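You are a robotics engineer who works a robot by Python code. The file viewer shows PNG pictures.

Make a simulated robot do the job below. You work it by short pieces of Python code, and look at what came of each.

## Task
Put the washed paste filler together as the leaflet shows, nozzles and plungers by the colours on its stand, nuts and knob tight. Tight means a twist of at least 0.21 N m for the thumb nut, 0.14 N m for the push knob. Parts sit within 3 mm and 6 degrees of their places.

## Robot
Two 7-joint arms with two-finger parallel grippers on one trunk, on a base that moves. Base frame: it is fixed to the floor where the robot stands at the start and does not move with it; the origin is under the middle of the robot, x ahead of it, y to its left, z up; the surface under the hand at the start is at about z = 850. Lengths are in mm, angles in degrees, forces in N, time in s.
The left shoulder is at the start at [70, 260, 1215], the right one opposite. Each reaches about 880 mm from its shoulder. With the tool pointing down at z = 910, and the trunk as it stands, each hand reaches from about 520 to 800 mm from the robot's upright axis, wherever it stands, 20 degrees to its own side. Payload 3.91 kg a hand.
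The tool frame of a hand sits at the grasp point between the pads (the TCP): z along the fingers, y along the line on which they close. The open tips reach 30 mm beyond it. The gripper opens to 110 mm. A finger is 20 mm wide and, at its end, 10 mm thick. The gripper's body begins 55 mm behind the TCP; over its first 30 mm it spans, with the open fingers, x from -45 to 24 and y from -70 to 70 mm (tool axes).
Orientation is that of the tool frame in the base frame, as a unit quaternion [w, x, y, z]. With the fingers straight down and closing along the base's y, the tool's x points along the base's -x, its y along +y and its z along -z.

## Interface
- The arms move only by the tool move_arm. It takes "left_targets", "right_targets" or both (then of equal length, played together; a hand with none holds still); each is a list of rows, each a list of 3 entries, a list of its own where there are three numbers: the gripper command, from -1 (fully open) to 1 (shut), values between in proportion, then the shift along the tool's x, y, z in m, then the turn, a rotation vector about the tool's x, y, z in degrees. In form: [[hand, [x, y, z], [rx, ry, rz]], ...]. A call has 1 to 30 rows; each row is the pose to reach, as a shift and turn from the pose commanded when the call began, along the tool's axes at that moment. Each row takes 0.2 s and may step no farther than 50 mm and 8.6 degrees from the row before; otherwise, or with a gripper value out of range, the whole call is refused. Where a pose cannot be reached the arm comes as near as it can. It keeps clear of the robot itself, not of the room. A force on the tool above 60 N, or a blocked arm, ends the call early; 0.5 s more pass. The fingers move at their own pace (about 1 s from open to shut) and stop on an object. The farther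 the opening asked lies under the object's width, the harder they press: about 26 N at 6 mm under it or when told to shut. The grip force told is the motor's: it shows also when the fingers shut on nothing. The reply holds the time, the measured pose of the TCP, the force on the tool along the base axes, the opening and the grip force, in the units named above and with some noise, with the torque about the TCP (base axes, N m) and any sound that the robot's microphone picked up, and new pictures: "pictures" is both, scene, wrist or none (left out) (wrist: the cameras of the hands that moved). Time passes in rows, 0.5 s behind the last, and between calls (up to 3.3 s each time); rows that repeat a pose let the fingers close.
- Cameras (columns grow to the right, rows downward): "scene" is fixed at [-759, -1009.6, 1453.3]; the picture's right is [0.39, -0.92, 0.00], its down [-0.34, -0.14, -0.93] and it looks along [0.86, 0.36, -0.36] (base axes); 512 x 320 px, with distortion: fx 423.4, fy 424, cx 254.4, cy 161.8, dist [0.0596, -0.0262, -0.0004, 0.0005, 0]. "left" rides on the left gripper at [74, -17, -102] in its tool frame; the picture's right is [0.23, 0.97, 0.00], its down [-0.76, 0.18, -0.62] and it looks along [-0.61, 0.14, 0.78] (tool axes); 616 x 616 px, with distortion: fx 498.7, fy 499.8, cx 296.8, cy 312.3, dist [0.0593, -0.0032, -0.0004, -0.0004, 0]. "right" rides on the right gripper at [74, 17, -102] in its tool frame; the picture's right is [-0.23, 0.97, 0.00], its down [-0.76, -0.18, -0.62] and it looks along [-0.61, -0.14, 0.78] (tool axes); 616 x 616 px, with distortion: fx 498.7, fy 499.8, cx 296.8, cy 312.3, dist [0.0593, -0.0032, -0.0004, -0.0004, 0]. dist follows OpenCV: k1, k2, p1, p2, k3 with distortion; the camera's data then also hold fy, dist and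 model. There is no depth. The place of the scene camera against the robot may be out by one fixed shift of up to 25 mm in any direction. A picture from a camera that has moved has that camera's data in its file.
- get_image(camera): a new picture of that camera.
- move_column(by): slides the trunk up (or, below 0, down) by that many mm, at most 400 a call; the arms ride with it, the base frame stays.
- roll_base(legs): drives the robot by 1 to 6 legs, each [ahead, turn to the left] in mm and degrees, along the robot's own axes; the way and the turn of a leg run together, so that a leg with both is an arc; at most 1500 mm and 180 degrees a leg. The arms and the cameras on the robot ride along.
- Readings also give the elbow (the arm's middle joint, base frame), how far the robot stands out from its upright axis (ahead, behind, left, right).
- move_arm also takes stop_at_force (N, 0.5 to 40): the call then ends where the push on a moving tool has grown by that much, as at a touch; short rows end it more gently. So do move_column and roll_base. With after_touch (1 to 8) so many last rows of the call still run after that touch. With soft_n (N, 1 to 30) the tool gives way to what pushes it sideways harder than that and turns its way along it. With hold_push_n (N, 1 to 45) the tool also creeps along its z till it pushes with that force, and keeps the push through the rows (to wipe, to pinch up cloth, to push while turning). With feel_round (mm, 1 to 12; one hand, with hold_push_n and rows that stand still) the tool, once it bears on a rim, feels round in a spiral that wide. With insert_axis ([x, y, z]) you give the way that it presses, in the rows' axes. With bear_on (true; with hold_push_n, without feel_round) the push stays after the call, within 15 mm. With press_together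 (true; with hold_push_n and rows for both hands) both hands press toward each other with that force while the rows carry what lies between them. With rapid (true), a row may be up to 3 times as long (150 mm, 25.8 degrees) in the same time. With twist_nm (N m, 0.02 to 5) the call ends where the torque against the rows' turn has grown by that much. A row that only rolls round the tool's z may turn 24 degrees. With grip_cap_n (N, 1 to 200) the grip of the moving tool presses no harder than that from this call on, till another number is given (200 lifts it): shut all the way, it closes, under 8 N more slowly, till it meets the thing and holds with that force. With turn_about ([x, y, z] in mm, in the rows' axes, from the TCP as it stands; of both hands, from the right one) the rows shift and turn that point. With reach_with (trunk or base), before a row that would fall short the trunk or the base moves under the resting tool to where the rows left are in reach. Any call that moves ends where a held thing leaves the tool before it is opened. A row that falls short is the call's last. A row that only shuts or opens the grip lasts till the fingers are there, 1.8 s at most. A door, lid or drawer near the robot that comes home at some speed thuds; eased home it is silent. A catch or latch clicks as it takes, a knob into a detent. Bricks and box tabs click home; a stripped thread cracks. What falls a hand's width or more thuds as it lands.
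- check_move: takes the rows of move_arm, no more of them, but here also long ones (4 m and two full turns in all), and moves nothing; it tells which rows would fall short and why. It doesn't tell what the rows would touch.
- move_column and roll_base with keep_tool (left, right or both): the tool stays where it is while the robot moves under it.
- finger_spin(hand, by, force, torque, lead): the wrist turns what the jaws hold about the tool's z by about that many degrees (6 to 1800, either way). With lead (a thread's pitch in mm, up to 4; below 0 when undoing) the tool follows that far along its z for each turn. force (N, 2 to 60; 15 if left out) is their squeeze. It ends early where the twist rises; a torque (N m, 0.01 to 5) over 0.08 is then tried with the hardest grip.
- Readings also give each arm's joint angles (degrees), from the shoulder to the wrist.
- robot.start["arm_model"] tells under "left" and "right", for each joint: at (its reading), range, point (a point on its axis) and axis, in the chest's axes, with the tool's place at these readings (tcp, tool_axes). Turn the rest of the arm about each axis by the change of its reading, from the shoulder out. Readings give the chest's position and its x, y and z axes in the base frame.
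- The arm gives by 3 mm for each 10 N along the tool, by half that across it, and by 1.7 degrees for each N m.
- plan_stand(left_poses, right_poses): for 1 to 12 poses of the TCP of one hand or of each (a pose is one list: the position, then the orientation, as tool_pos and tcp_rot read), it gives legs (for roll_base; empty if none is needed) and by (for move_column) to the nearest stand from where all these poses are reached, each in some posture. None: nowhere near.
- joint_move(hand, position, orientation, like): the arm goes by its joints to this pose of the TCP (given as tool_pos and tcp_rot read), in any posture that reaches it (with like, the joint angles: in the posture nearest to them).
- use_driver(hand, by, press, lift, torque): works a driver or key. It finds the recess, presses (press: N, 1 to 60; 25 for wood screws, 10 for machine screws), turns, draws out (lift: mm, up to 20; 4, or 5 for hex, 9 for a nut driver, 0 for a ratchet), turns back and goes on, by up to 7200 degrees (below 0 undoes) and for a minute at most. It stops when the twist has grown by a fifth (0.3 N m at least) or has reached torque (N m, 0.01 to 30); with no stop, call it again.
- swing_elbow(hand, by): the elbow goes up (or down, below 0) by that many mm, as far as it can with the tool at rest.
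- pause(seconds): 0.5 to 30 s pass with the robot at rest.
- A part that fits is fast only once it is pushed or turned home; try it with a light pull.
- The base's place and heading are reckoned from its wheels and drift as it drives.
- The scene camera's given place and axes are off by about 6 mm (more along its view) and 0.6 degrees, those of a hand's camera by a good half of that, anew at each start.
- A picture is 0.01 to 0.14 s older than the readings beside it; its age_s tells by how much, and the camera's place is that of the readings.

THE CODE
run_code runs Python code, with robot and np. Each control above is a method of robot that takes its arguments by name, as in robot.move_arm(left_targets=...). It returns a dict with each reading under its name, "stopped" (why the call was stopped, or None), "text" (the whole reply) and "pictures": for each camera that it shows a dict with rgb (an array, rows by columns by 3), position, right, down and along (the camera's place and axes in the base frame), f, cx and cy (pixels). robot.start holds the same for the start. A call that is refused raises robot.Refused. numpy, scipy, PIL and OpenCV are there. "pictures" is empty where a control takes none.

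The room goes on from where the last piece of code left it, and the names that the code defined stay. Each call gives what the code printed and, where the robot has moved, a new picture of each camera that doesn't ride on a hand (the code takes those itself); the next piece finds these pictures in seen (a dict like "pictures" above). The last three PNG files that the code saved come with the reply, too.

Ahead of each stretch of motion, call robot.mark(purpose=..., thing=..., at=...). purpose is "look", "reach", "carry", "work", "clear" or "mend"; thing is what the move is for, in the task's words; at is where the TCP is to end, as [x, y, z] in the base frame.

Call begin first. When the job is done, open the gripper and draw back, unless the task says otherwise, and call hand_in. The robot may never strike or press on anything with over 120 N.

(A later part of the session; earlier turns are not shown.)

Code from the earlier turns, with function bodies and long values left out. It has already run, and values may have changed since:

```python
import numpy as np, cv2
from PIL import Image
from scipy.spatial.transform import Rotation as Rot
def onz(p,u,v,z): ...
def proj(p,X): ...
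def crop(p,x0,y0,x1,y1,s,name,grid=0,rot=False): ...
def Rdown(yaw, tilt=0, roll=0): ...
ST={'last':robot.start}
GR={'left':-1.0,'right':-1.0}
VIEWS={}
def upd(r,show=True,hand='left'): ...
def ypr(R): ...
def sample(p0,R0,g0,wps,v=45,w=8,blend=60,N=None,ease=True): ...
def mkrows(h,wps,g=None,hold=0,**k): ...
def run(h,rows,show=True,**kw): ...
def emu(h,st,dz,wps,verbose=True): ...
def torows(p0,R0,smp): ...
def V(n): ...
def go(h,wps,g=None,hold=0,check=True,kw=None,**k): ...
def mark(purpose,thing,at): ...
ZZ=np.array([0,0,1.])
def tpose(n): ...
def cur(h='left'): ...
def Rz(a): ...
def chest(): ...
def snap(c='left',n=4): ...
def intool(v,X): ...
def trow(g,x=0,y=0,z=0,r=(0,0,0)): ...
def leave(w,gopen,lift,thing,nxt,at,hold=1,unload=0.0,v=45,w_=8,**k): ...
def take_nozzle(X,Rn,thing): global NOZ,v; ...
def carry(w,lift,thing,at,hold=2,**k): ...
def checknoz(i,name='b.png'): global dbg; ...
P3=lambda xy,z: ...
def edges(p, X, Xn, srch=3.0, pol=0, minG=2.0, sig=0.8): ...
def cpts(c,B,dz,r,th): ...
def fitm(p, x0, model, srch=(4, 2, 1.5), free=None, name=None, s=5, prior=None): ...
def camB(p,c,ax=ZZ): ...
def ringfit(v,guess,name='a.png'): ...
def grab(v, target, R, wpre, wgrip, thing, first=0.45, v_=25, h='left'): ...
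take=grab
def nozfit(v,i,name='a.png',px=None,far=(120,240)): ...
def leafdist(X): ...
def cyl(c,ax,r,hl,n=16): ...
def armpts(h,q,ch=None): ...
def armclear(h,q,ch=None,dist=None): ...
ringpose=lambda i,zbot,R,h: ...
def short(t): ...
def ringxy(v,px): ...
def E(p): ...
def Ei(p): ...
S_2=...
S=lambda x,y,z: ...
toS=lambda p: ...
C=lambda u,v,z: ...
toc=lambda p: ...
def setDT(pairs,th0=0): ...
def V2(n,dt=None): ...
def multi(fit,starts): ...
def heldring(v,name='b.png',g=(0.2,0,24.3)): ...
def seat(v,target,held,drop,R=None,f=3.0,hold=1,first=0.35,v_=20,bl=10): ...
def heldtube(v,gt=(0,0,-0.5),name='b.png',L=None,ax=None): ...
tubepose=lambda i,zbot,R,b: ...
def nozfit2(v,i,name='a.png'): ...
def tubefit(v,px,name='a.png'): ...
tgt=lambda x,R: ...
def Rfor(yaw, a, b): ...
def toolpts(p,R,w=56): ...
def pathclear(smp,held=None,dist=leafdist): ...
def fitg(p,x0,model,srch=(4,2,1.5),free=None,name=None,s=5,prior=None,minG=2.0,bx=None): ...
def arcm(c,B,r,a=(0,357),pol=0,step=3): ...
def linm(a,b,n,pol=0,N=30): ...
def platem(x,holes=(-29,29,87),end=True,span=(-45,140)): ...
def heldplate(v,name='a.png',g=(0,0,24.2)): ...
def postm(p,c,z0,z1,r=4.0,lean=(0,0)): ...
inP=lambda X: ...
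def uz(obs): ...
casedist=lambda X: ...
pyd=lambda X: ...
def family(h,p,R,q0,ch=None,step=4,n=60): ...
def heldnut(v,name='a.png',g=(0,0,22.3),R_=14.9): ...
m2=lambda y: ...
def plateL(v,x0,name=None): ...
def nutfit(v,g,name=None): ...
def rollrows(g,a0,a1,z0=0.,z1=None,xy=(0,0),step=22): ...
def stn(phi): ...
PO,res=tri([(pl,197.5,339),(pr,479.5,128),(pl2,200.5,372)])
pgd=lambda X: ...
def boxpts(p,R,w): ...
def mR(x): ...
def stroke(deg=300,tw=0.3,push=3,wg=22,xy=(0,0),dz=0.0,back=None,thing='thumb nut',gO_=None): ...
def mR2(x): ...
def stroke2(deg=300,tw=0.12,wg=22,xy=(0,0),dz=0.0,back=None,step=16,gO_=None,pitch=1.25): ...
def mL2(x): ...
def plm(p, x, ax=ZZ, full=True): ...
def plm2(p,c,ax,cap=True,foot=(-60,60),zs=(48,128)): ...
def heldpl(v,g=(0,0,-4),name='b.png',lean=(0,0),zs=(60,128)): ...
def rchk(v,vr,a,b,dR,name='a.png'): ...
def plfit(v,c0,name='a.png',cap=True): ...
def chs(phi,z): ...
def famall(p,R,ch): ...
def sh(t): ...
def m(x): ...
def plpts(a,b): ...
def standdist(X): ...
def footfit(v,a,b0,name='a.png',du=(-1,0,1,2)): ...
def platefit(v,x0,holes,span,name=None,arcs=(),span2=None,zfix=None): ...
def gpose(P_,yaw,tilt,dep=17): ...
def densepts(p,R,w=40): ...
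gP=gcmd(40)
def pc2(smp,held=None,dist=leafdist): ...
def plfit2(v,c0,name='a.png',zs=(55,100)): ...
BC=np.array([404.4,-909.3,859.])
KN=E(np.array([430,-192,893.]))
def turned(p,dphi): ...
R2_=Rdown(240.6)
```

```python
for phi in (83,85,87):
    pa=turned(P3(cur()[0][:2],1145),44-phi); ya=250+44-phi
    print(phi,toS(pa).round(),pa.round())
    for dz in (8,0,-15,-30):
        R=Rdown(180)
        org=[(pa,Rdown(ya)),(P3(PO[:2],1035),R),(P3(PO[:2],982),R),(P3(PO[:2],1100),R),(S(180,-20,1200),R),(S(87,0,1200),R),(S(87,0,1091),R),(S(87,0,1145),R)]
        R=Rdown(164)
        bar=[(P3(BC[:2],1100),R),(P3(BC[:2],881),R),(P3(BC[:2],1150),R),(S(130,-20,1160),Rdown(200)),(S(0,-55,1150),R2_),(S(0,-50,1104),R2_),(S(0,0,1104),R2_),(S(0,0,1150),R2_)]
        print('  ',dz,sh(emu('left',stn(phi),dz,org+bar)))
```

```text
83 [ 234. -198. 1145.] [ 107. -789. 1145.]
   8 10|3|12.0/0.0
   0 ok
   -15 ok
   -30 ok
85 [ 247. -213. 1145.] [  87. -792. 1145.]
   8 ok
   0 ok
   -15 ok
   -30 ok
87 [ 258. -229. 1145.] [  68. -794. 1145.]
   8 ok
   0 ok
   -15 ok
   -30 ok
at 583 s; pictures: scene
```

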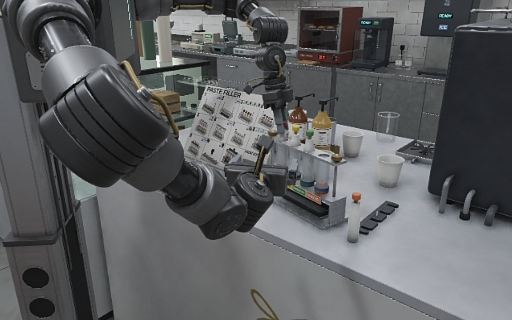

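```python
p0,R0=cur()
rows=[trow(gP)]+mkrows('left',[(p0+ZZ*32,R0,gP,12),(p0+ZZ*60,Rdown(255,4),gP)],g=gP,v=30)
mark('clear','red plunger',p0+ZZ*60)
r=run('left',rows)
vr=snap('right'); crop(V(vr),220,0,560,240,3,'c.png',grid=20)
mark('reach','orange plunger',P3(PO[:2],982))
r=upd(robot.roll_base(legs=[[0,-42]])); ST['epoch']=7
print(r['robot x, y, heading'],r['text'][-200:])
v=snap('left'); vr=snap('right'); print(v,vr)
crop(V(v),0,0,616,616,1.5,'a.png'); crop(V(vr),0,0,616,616,1.5,'b.png')
```

```text
t=585.2 stop=None left p=[ 436.3 -601.1 1157.8] ytr=[-105.14, 4.47, 0.1] F=[0.0, 0.8, -0.8] T=[0.02, -0.02, -0.05] w=40.0 g=0.0 q=[101.2, 28.3, -110.9, 103.1, -68.9, 3.8, 120.6] chest z=1433.6
t=591.3 stop=stopped in leg 1: the robot was blocked (the scanner: something stands in the base's way); the commanded pose is now the measured one left p=[ 220.7 -756.4 1157.2] ytr=[-132.19, 4.48, 0.18] F=[-0.7, 0.6, 0.0] T=[0.02, 0.0, -0.03] w=40.0 g=0.0 q=[101.2, 28.4, -110.9, 103.1, -69.0, 3.8, 120.6] chest z=1433.6
   >> ["stopped in leg 1: the robot was blocked (the scanner: something stands in the base's way); the commanded pose is now the measured one"]
[9.0, -227.5, -88.6] [0.9997, 0.0225, 0.0001], [-0.0001, -0.0002, 1.0]]
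stops so far: 2
stopped in leg 1: the robot was blocked (the scanner: something stands in the base's way); the commanded pose is now the measured one
L141 R141
at 591 s; pictures: scene, c.png, a.png, b.png
```

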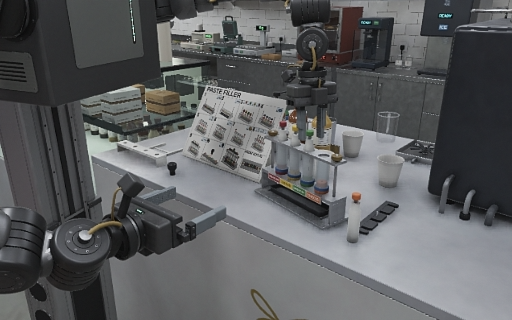

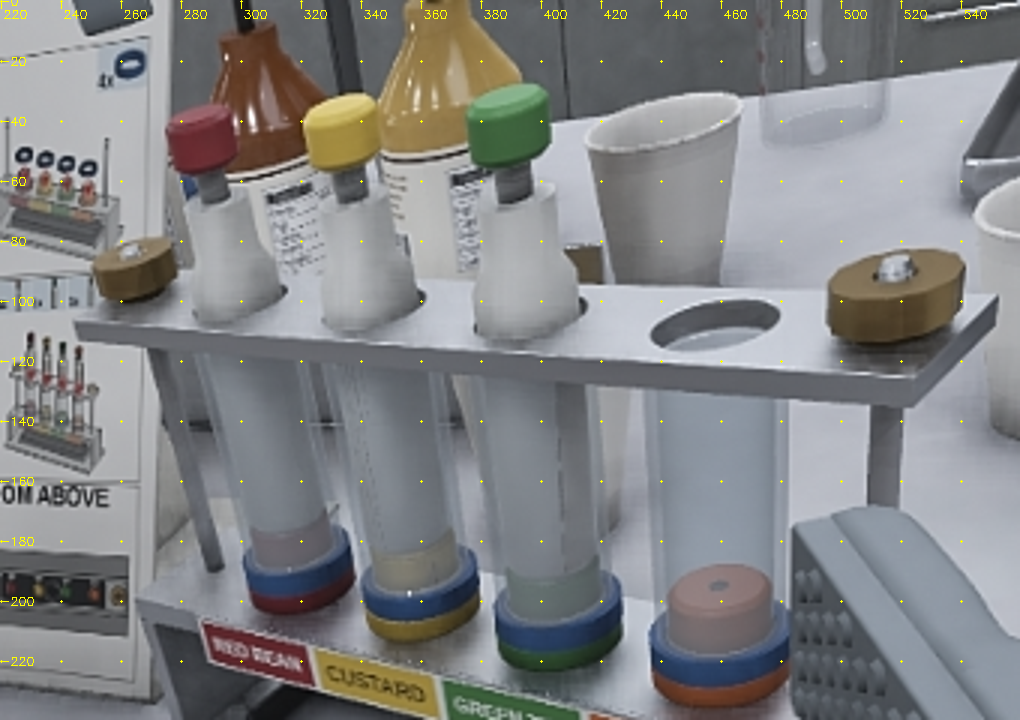

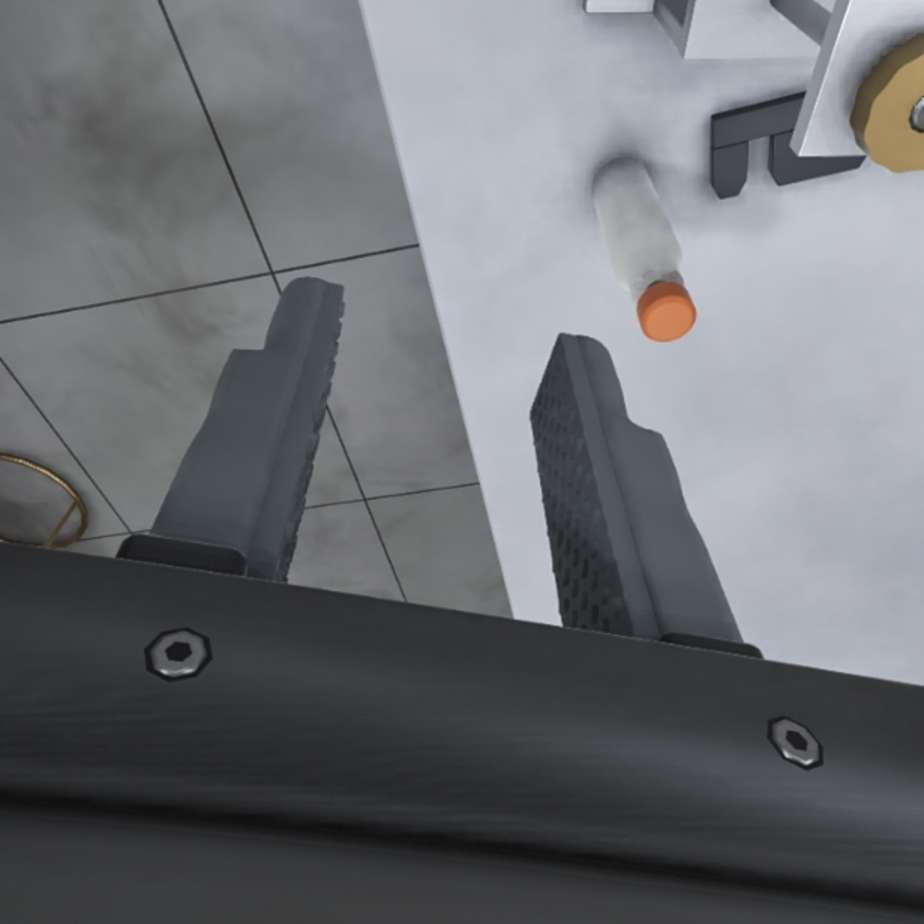

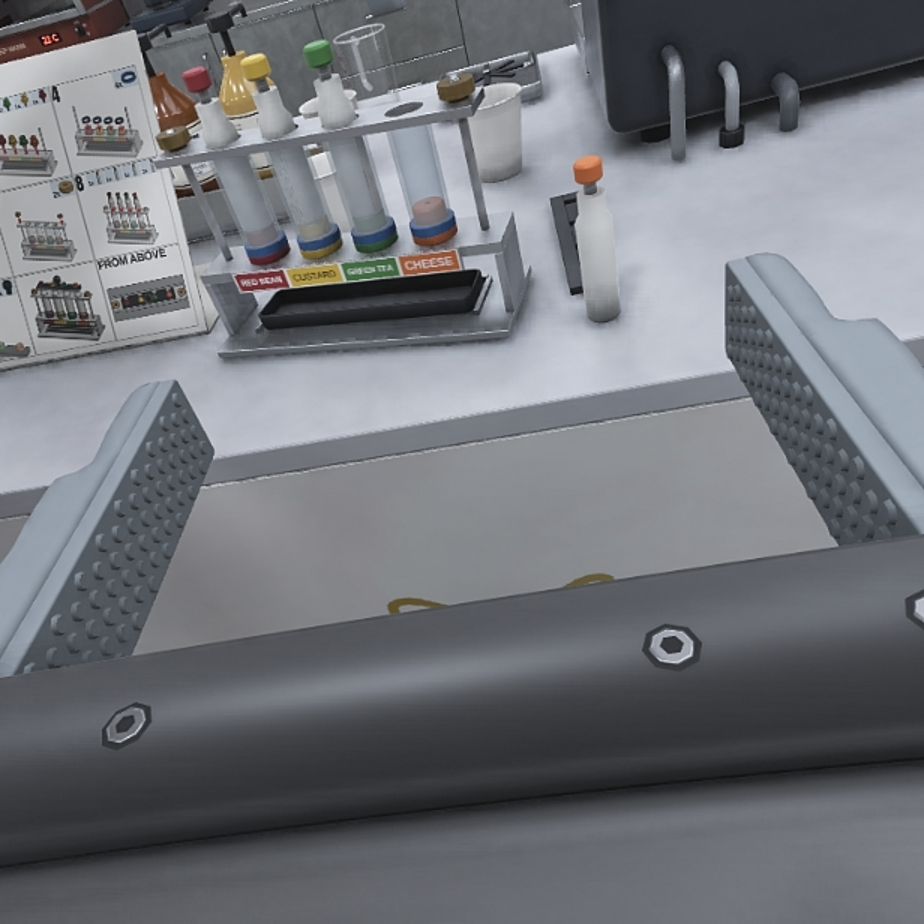

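```python
p=V('L141'); xo=plfit('L141',onz(p,444,210,986)); print(xo, PO)
print(chest()[0])
x0,y0=9.0,-227.5
for dz in (0,-100,-140,-170,-200,-240):
    R=Rdown(200)
    pa=cur()[0]
    org=[(P3(xo[:2],1035),R),(P3(xo[:2],982),R),(P3(xo[:2],1100),R),(S(180,-20,1200),R),(S(87,0,1200),R),(S(87,0,1091),R),(S(87,0,1145),R)]
    R=Rdown(164)
    bar=[(S(87,0,1145),R),(P3(BC[:2],1100),R),(P3(BC[:2],881),R)]
    bar2=[(P3(BC[:2],1150),R),(S(130,-20,1160),Rdown(200)),(S(0,-55,1150),R2_),(S(0,-50,1104),R2_),(S(0,0,1104),R2_),(S(0,0,1150),R2_)]
    st=(9.0,-227.5,-88.6)
    print(dz,sh(emu('left',st,dz,org)),'|',sh(emu('left',st,dz,bar)),'|',sh(emu('left',st,dz,bar+bar2)),'|',sh(emu('left',st,dz,org+bar[1:]+bar2)))
```

```text
plunger [ 257.55 -871.5   986.74] 0.53 in tool [-46.67 103.71 175.06]
[ 257.55125721 -871.5038516   986.73638628] [ 255.39612654 -872.58700896  983.9201965 ]
[   8.2 -229.8 1433.6]
0 ok | 3|3|132.0/0.0 | 3, 4|3|132.0/0.0 | 9, 10|3|143.0/0.0
-100 ok | 3|3|43.0/0.0 | 3|3|43.0/0.0 | 9|3|44.0/0.0
-140 ok | ok | 4|3|12.0/0.0 | 9, 10|3|10.0/0.0
-170 ok | ok | 4|3|53.0/0.0 | 8, 10|3|3.0/1.0
-200 ok | 2|3|11.0/0.0 | 2, 4|3|11.0/0.0 | 8, 10|3|12.0/2.0
-240 ok | 2, 3|3, 5|26.0/0.0 | 2, 3, 4, 5|3, 5|26.0/0.0 | 8, 9, 10, 11|3, 5|29.0/6.0
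at 591 s; pictures: scene, a.png
```

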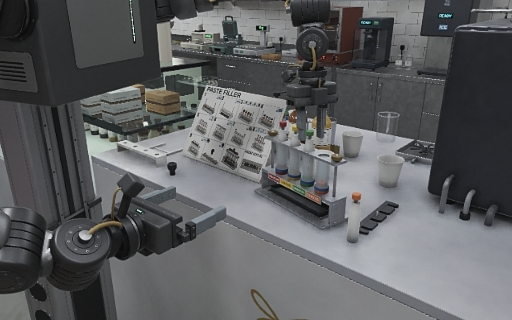

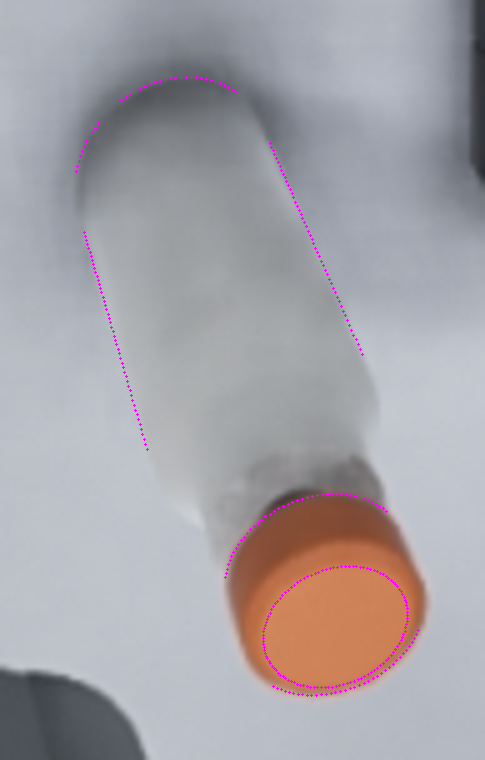

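```python
R=Rdown(195)
print(min(min(standdist(x) for x in densepts(P3(xo[:2],z),R,40)) for z in (982,1000,1020,1040)))
p0,R0=cur(); w=[(P3(xo[:2]*0.85+p0[:2]*0.15,1075),Rdown(200),gP,35),(P3(xo[:2],1032),R,gP)]
smp=sample(p0,R0,gP,w,v=40,w=8); print(pc2(smp,dist=standdist))
r=go('left',w,v=40,hold=2)
v=snap('left'); print(v)
xo=plfit(v,xo)
```

```text
15.0
[89. 72. 64. 62. 53. 53. 54.]
t=593.4 stop=None left p=[ 257.8 -870.5 1034.1] ytr=[-164.91, -0.05, -0.03] F=[0.6, -0.7, 0.0] T=[0.01, -0.03, -0.01] w=40.0 g=0.1 q=[88.3, 12.5, -126.0, 54.3, -58.3, 18.8, 61.6] chest z=1433.6
L142
plunger [ 257.11 -871.08  984.67] 0.81 in tool [-0.65  0.29 49.65]
at 593 s; pictures: scene, a.png
```

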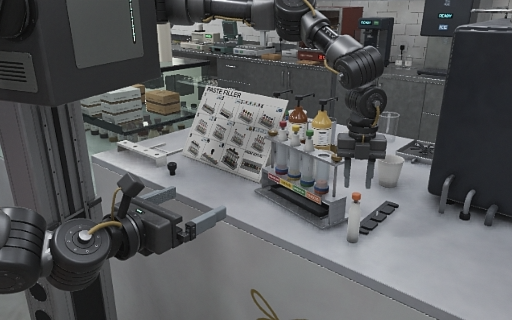

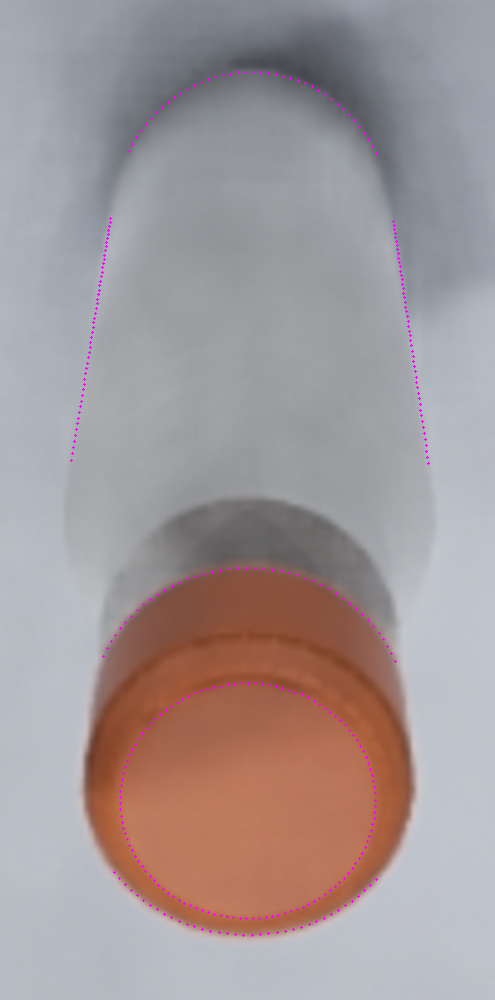

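```python
r=take(v,xo-ZZ*2,Rdown(195),36,14,'orange plunger',first=0.4)
v=snap('left'); vr=snap('right'); print(v,vr)
a,b=heldpl(v,g=(0,0,-2),lean=(0,0)); b=footfit(v,a,b,du=(0,1,2),name='a.png'); print(b)
crop(V(vr),60,0,460,260,2.5,'c.png',grid=20)
```

```text
shift [ -0.5  -0.4 -51.6]
t=595.1 stop=None left p=[ 256.6 -871.4  983.1] ytr=[-165.25, -0.01, 0.05] F=[0.1, -0.7, 0.6] T=[-0.01, 0.03, -0.02] w=23.6 g=24.3 q=[81.9, 9.2, -127.9, 45.1, -54.8, 20.1, 58.6] chest z=1433.6
L143 R143
cap [ 1.41 -0.11 -4.28] foot [ -1.22  -0.31 130.69] world lean [  -2.54   -0.58 -134.97] 0.6
[([-1.02, -0.29], 0.74), ([-0.27, -0.4], 0.66), ([0.1, -0.49], 0.67)]
[ -1.03348832  -0.28874186 130.69365436]
at 595 s; pictures: scene, b.png, a.png, c.png
```

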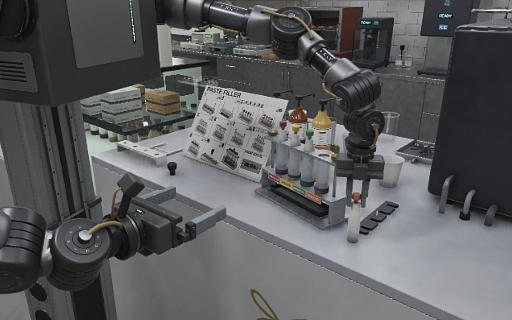

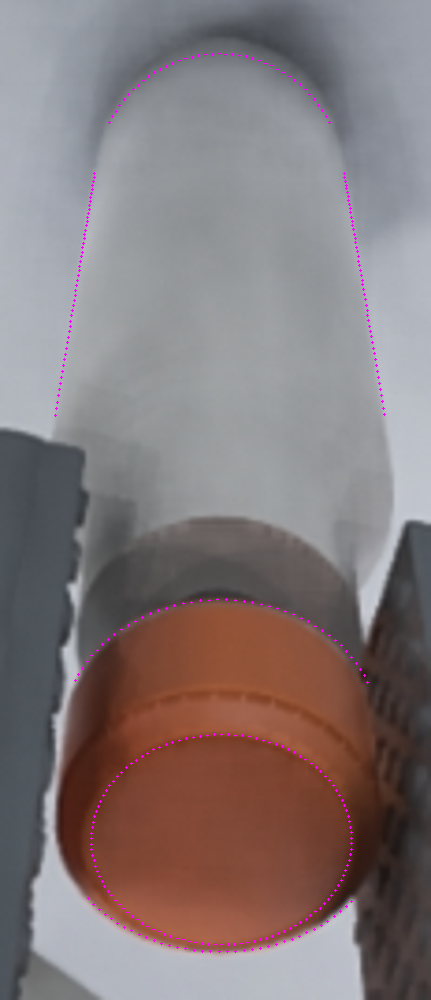

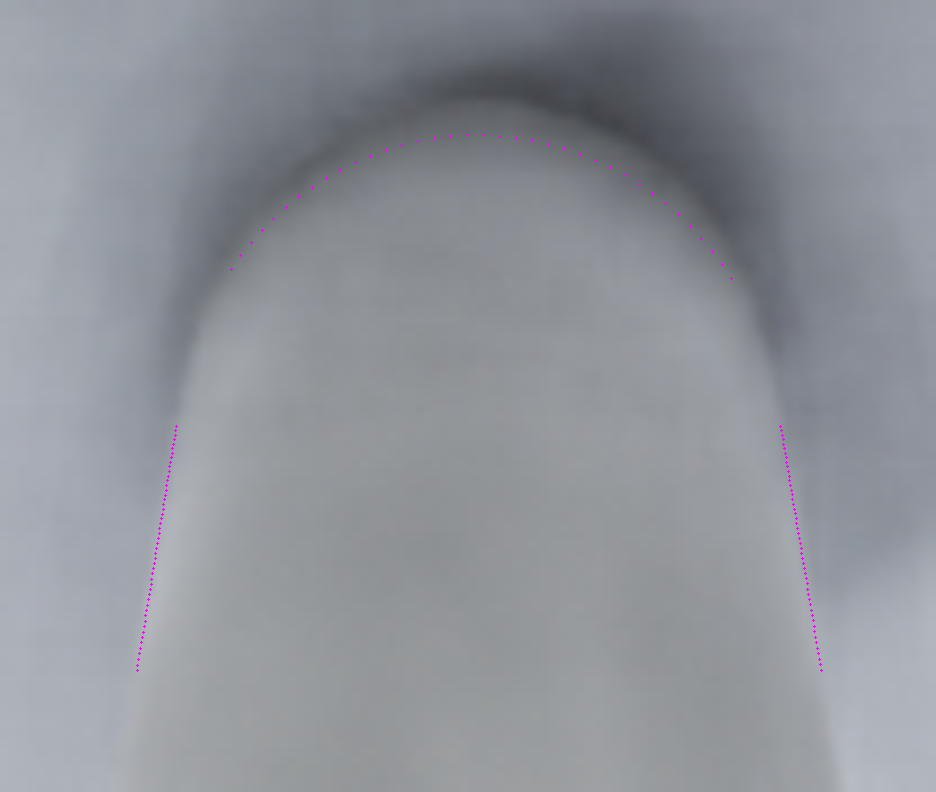

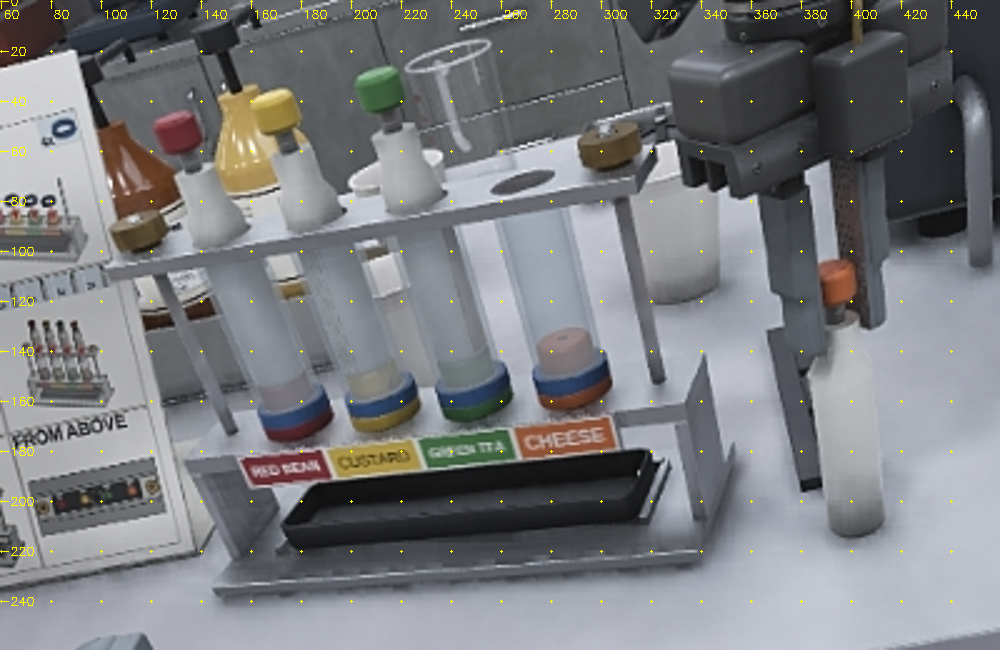

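```python
a=np.array([0.3,-0.1,-2.8]); b=np.array([0.3,-0.4,132.0]); hp=plpts(a,b)
Ri=Rdown(190); end=S(87,0,1050)+np.array([1.0,1.0,0])-Ri@b
p0,R0=cur()
w=[(p0+ZZ*130,R0,None,50),(S(190,-20,1208),Rdown(193),None,30),(S(110,-5,1208),Ri,None,20),(end,Ri)]
smp=sample(p0,R0,GR['left'],w,v=42,w=8.3); d2=pc2(smp,hp,standdist); print(len(smp),d2)
t=sh(robot.check_move(left_targets=torows(p0,R0,smp[:30]))['text']); print(t)
if t=='ok' and d2[1:-2].min()>=13:
    mark('carry','orange plunger',P3(end[:2],1093))
    r=run('left',torows(p0,R0,smp+[smp[-1]]*2))
    v=snap('left',6); vr=snap('right'); print(v,vr)
    crop(V(v),100,0,520,360,2.3,'b.png',grid=20)
    crop(V(vr),160,0,360,130,5,'c.png',grid=20)
    b=footfit(v,a,b,du=(-1,0,1)); print(b)
```

```text
10 [34. 57. 58. 61. 47. 33. 21. 19. 11. 10.]
ok
t=597.9 stop=None left p=[ 352.3 -757.7 1182.2] ytr=[-169.63, 0.14, 0.18] F=[0.6, 0.5, -1.2] T=[-0.03, 0.01, 0.0] w=23.5 g=24.1 q=[109.6, 39.9, -121.1, 99.4, -69.5, 11.7, 66.6] chest z=1433.6
L144 R144
[([0.07, -0.48], 0.92), ([0.08, -0.48], 0.92), ([0.05, -0.48], 0.93)]
[ 7.33387384e-02 -4.84729942e-01  1.32199262e+02]
at 598 s; pictures: scene, b.png, c.png, a.png
```

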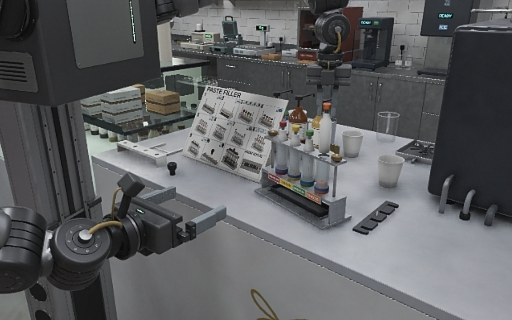

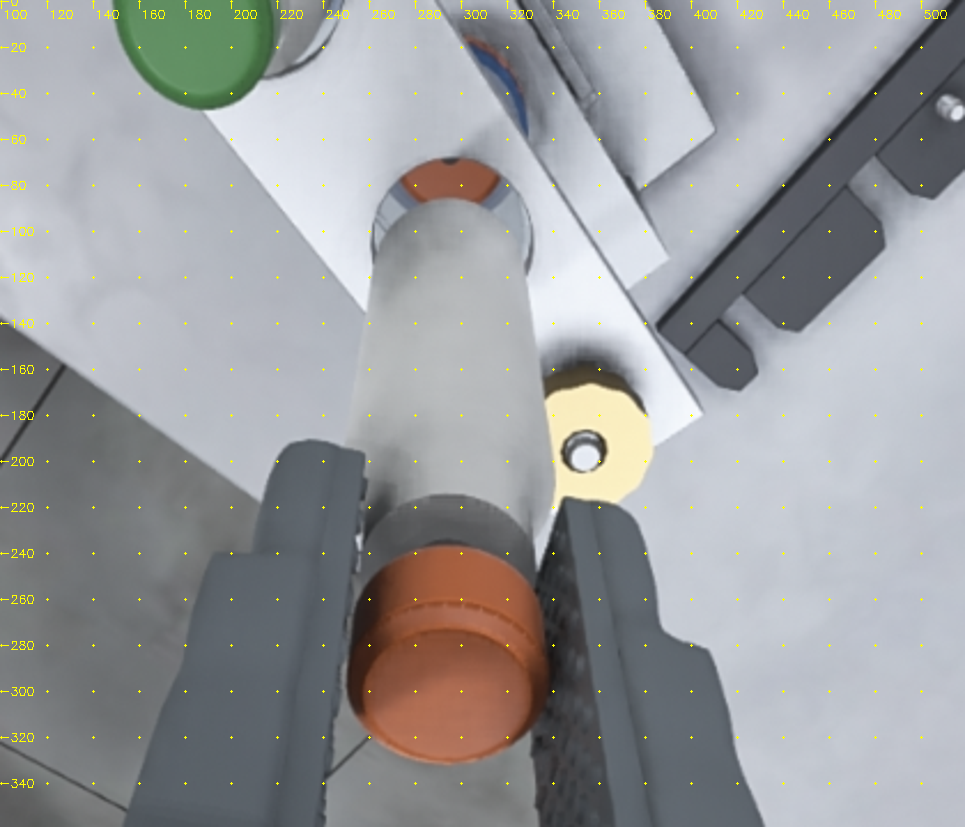

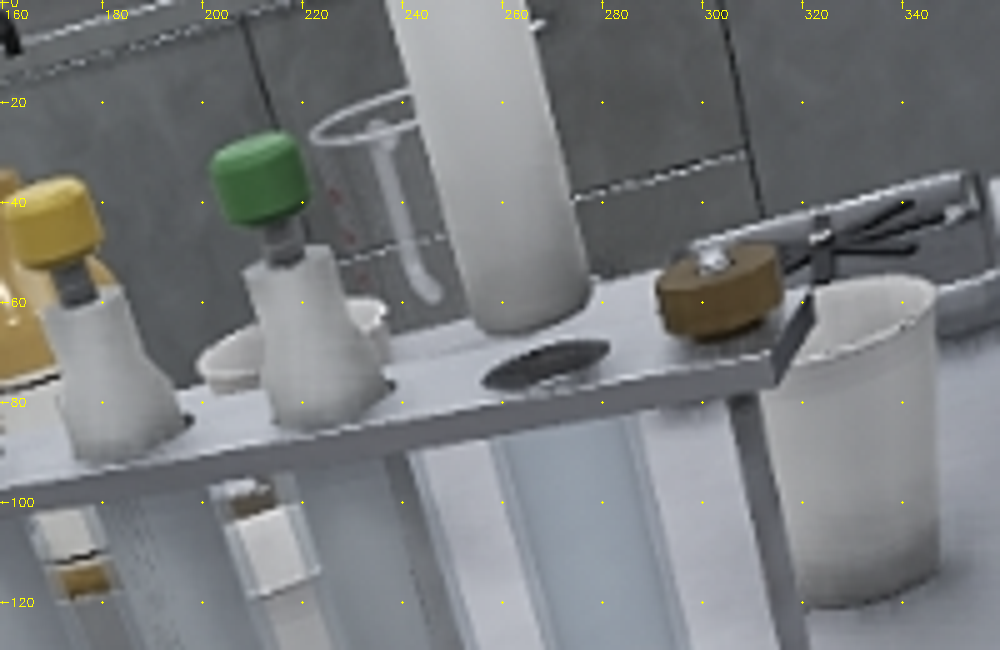

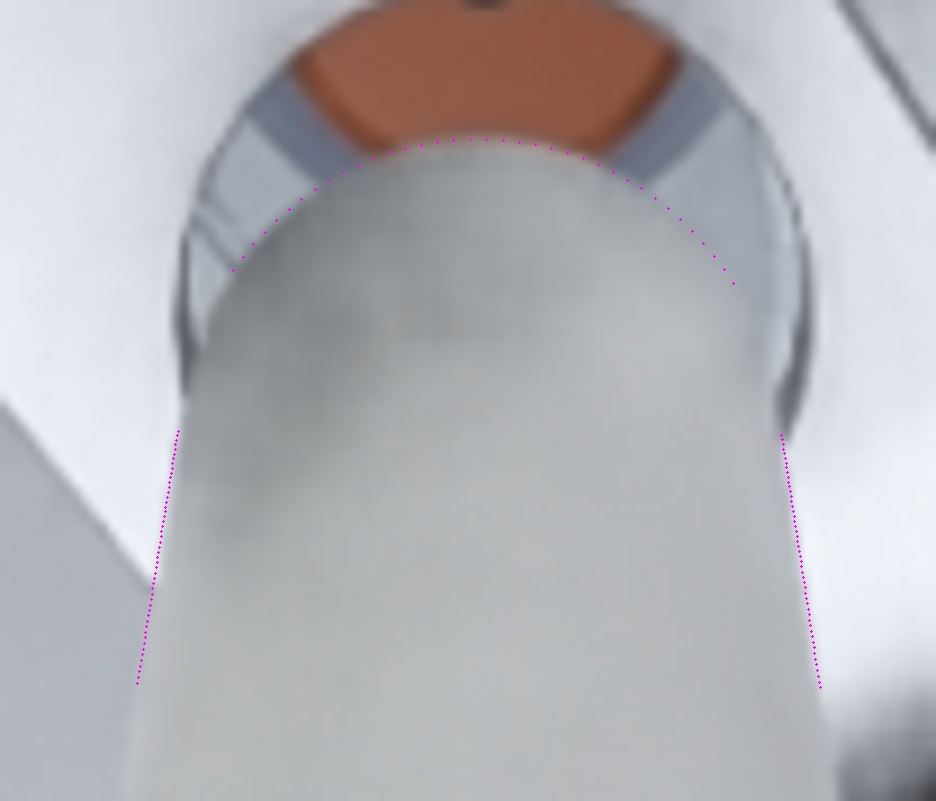

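```python
xq=platefit(v,np.r_[S(0,0,1039.2),-119.3],(),(45,145),'b.png',arcs=[(87,(-85,85))],span2=(45,145))
h4=xq[:3]+Rz(xq[3])[:,0]*87; print('hole in tool',intool(v,h4).round(2), 'foot',(tpose(v)[0]+tpose(v)[1]@b).round(2),'hole',h4.round(2))
xr=platefit(vr,np.r_[S(0,0,1041),-119.3],(87,),(-140,115),None,span2=(100,115))
rchk(v,vr,a,b,(xr[:3]+Rz(xr[3])[:,0]*87)-h4,'c.png')
```

```text
plate [ 396.68 -681.49 1038.72 -119.19] 0.71
hole in tool [  2.67  -0.39 143.5 ] foot [ 351.69 -757.77 1050.02] hole [ 354.24 -757.43 1038.72]
plate [ 404.2  -682.78 1036.06 -118.77] 0.67
side: lateral (dir [-0.32  0.95  0.  ]) [ 0.01 -0.2  -0.25] 0.95
at 598 s; pictures: b.png, c.png
```

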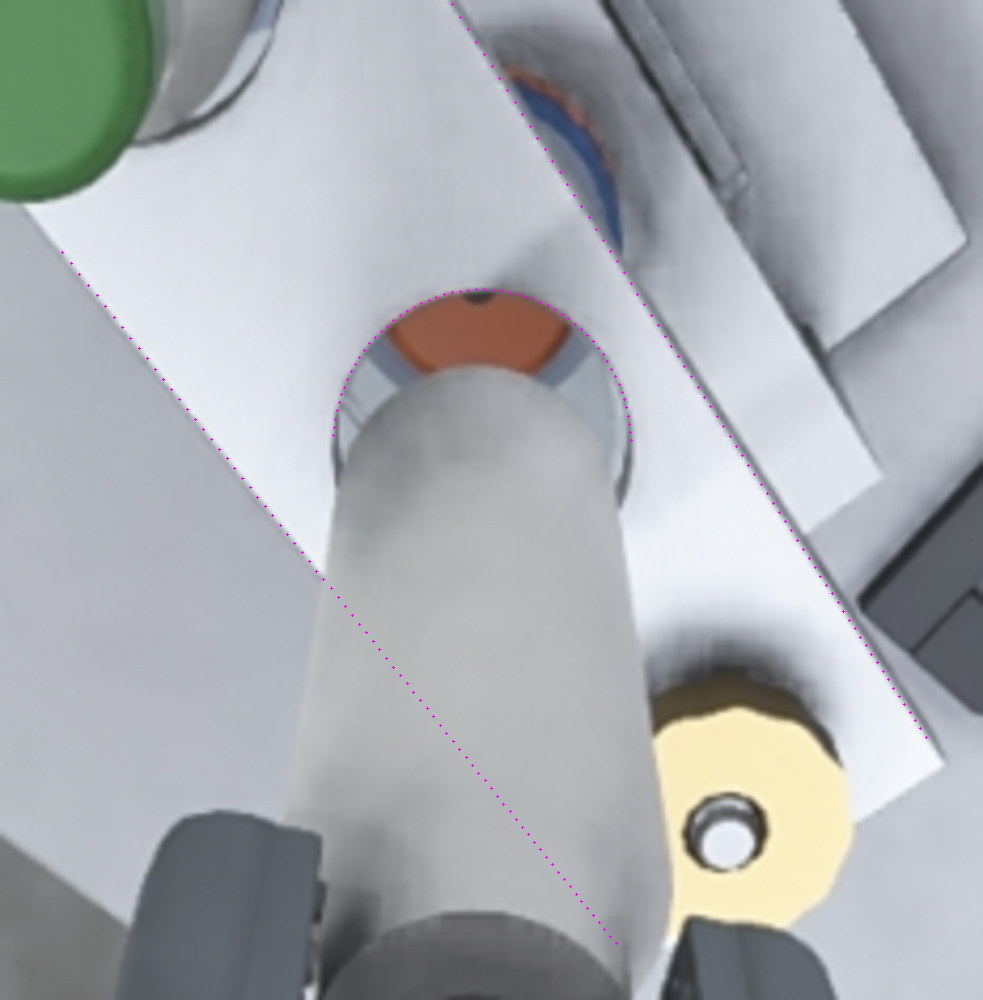

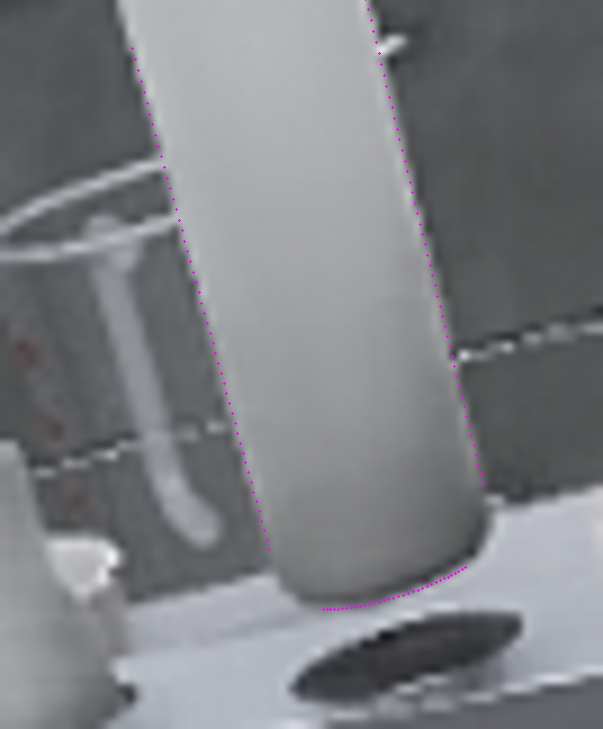

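```python
Rp=Rfor(190,a,b); print(ypr(Rp))
r=seat(v,h4,b,83,R=Rp,f=6.0,first=0.045)
v=snap('left',6); vr=snap('right'); print(v,vr)
crop(V(v),100,0,520,360,2.3,'a.png',grid=20)
crop(V(vr),80,0,360,200,3.6,'c.png',grid=20)
```

```text
[-1.7e+02 -1.0e-01  1.6e-01]
shift [  2.    0.2 -11.3]
t=602.4 stop=stopped in row 10 (left hand): the force on the tool changed by as much as was asked; the commanded pose now lies on the row's line, as far along as the tool got left p=[ 353.8 -758.  1092.8] ytr=[-170.24, 0.15, -0.02] F=[0.4, 0.9, -0.5] T=[0.06, 0.01, 0.0] w=23.5 g=24.0 q=[99.5, 38.5, -123.7, 95.0, -61.6, 5.1, 64.1] chest z=1433.6
   >> ["stopped in row 10 (left hand): the force on the tool changed by as much as was asked; the commanded pose now lies on the row's line, as far along as the tool got"]
L145 R145
at 602 s; pictures: scene, a.png, c.png
```

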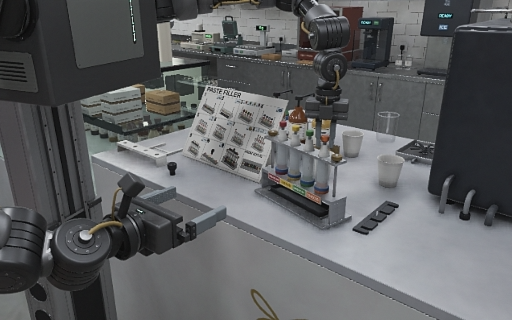

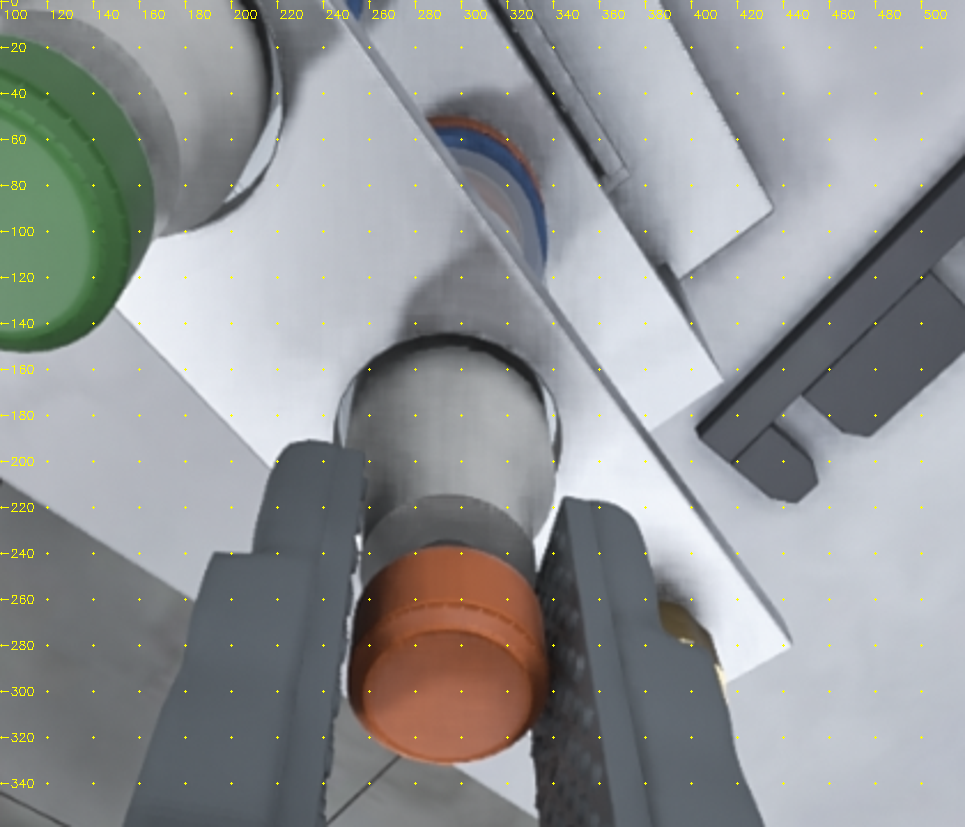

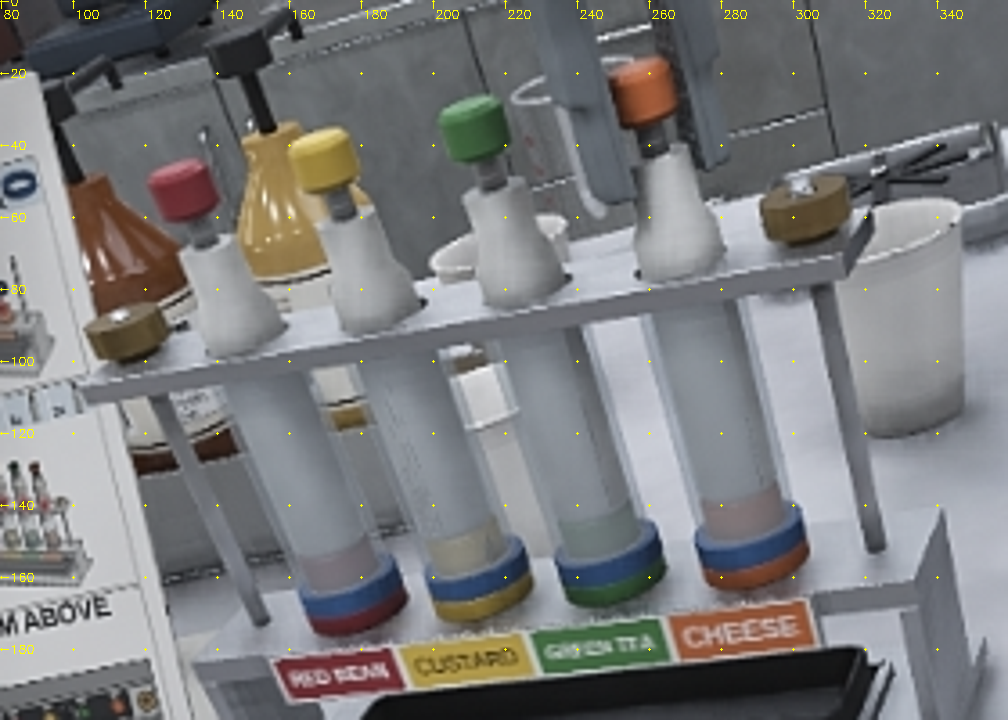

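```python
setDT([(S_2(87,0,1039),h4)])
best=[]
tgt9=C(20,268,905)
for k in VIEWS:
    if k[0] not in 'LR': continue
    pp=V(k); d=tgt9-np.array(pp['position']); n=C(0,-1,0)-C(0,0,0); nn=np.r_[n[:2]*0.866,0.5]
    if d@np.array(pp['along'])<50: continue
    uv=proj(pp,tgt9[None])[0]
    if 20<uv[0]<596 and 20<uv[1]<360: best.append((round(float(-(d@nn)/np.linalg.norm(d)/np.linalg.norm(d)**2*1e6),1),k,uv.round().tolist()))
print(sorted(best)[::-1][:10])
import os; print([f for f in os.listdir('.') if f.endswith('png')][:60])
```

```text
DT [ 0.25  0.59 -0.91] [-0.1  0.1  0.2 -0.3]
[(3.9, 'L0', [127.0, 233.0]), (2.9, 'L136', [91.0, 184.0]), (2.1, 'L137', [31.0, 256.0]), (1.0, 'R17', [121.0, 238.0]), (0.9, 'R19', [120.0, 235.0]), (0.7, 'R99', [103.0, 175.0]), (0.7, 'R96', [98.0, 164.0]), (0.7, 'R95', [98.0, 164.0]), (0.7, 'R94', [98.0, 164.0]), (0.7, 'R93', [98.0, 164.0])]
['left0.png', 'a.png', 'c.png', 'right0.png', 'scene0.png', 'b.png']
at 602 s; pictures: none, as the robot has not moved
```

```python
def rect(k,u0,u1,t0,t1,s,name):
    p=V(k); U,Tt=np.meshgrid(np.arange(u0,u1,-1/s),np.arange(t1,t0,-1/s))
    X=np.array([C(0,0,0)])+np.outer(U.ravel(),C(1,0,0)-C(0,0,0))+np.outer(236+Tt.ravel()*0.5,C(0,1,0)-C(0,0,0))+np.outer(852+Tt.ravel()*0.866,ZZ)
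    uv=proj(p,X).astype(np.float32); im=cv2.remap(np.asarray(p['rgb']),uv[:,0].reshape(U.shape),uv[:,1].reshape(U.shape),cv2.INTER_CUBIC); Image.fromarray(im).save(name)
rect('L0',90,-130,0,110,4.5,'a.png'); rect('R130',-120,-345,0,110,4.5,'b.png'); rect('R99',90,-130,0,110,4.5,'c.png')
```

```text
at 602 s; pictures: a.png, b.png, c.png
```

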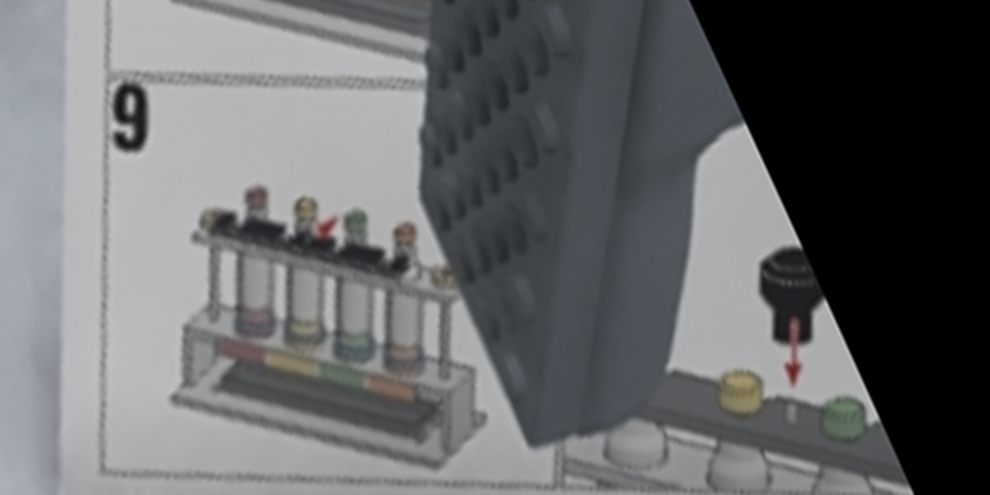

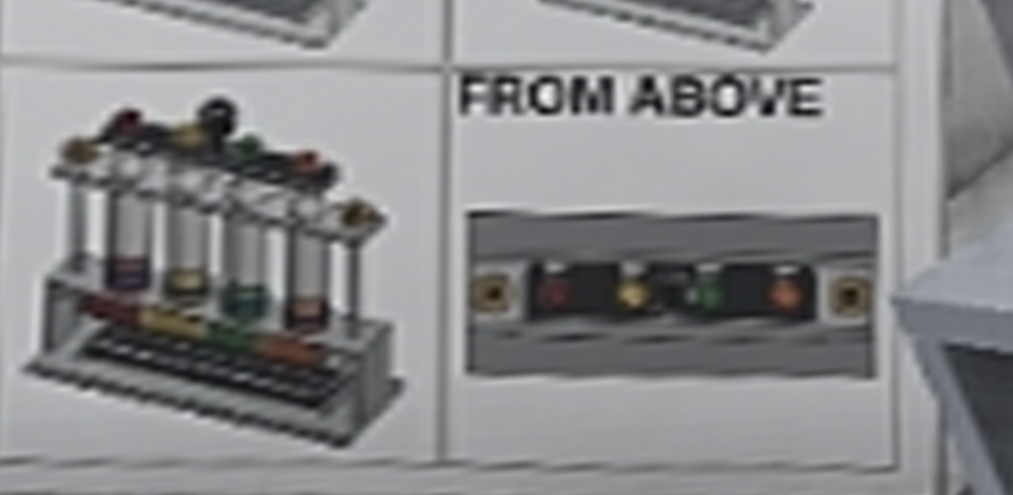

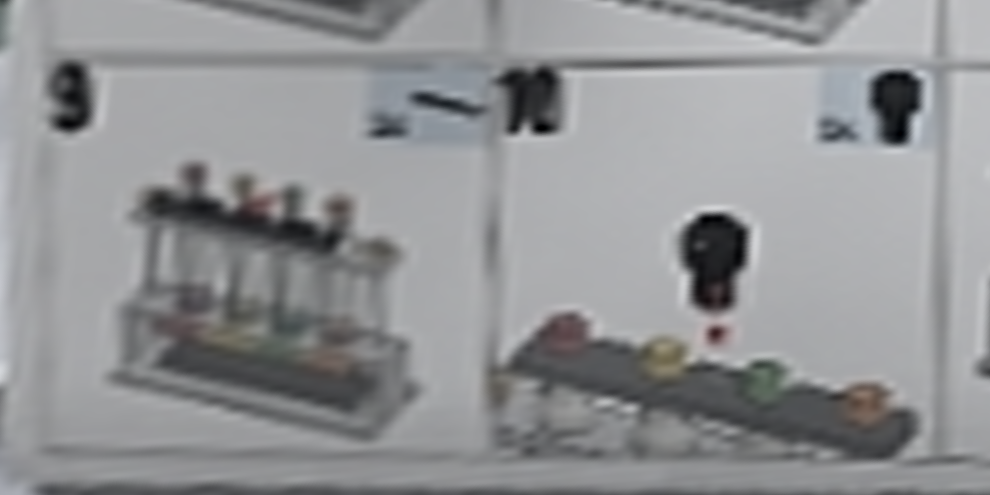

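```python
def barm(x,parts=('spine','teeth'),top=0):
    B=Rz(x[3]) if len(x)<5 else Rz(x[3])@Rot.from_euler('xy',x[4:6],degrees=True).as_matrix(); c=x[:3]; P=lambda a,b:c+B[:,0]*a+B[:,1]*b; ex,ey=B[:,0],B[:,1]
    # origin: stud foot, +y toward the spine
    m=[linm(P(-106,20.3),P(106,20.3),ey,0,100)]
    for t in (-58,0,58):
        m.append(linm(P(t-17,-20.8),P(t+17,-20.8),-ey,0,20))
        for s in (-1,1): m.append(linm(P(t+s*22.9,4),P(t+s*22.9,-11),ex*s,0,12))
    for s in (-1,1): m.append(linm(P(s*108.5,18),P(s*108.5,-10),ex*s,0,14))
    return m
p=V('L144'); g0=onz(p,509,44,859); print(g0, E(Ei(BC)))
xb,inl=fitg(p,np.r_[g0,-16],barm,srch=(5,3,1.5),free=[0,1,3],name='a.png'); print(xb.round(2),inl,toS(xb[:3]).round(1))
def standdist2(X):
    s=toS(X); d=min(np.linalg.norm(np.maximum(0,[np.hypot(s[0]-h,s[1])-12,X[2]-1097])) for h in (-87,-29,29,87)); return min(d,standdist(X))
ch=chest()
for dz in (-150,-165,-180):
    print(dz)
    fam=family('left',P3(xb[:2],882),Rdown(164),np.array([95,20,-135,50,-50,20,30.]),ch=(ch[0]+ZZ*dz,ch[1]))
    for q in fam[::3]:
        if q[0]>50: print('  ',q.round(),armclear('left',q,(ch[0]+ZZ*dz,ch[1]),standdist2)[0])
print(min(standdist2(x) for x in densepts(P3(xb[:2],882),Rdown(164),60)))
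```

```text
[ 407.47774755 -907.52974307  859.        ] [ 404.4 -909.3  859. ]
[ 407.83 -907.11  859.    -15.82] 0.29 [191.3 120.2 859. ]
-150
   [  81.   11. -146.   20.  -52.   47.   13.] {'upper': 103, 'elbow': 38, 'col1': 32, 'mid': 34, 'col2': 19, 'j5': 39, 'j6': 60, 'fl': 55}
-165
   [  80.    9. -146.   11.  -57.   51.    7.] {'upper': 94, 'elbow': 20, 'col1': 15, 'mid': 22, 'col2': 15, 'j5': 34, 'j6': 55, 'fl': 56}
   [  84.   13. -144.   25.  -53.   44.   13.] {'upper': 100, 'elbow': 38, 'col1': 35, 'mid': 38, 'col2': 23, 'j5': 41, 'j6': 60, 'fl': 55}
-180
   [  80.    8. -146.    9.  -61.   53.    3.] {'upper': 88, 'elbow': 16, 'col1': 9, 'mid': 16, 'col2': 19, 'j5': 35, 'j6': 53, 'fl': 56}
   [  84.   12. -140.   19.  -60.   45.    6.] {'upper': 90, 'elbow': 23, 'col1': 23, 'mid': 31, 'col2': 22, 'j5': 43, 'j6': 55, 'fl': 56}
   [  88.   15. -146.   33.  -50.   43.   18.] {'upper': 98, 'elbow': 44, 'col1': 43, 'mid': 41, 'col2': 27, 'j5': 44, 'j6': 64, 'fl': 56}
36.16073694295437
at 602 s; pictures: a.png
```

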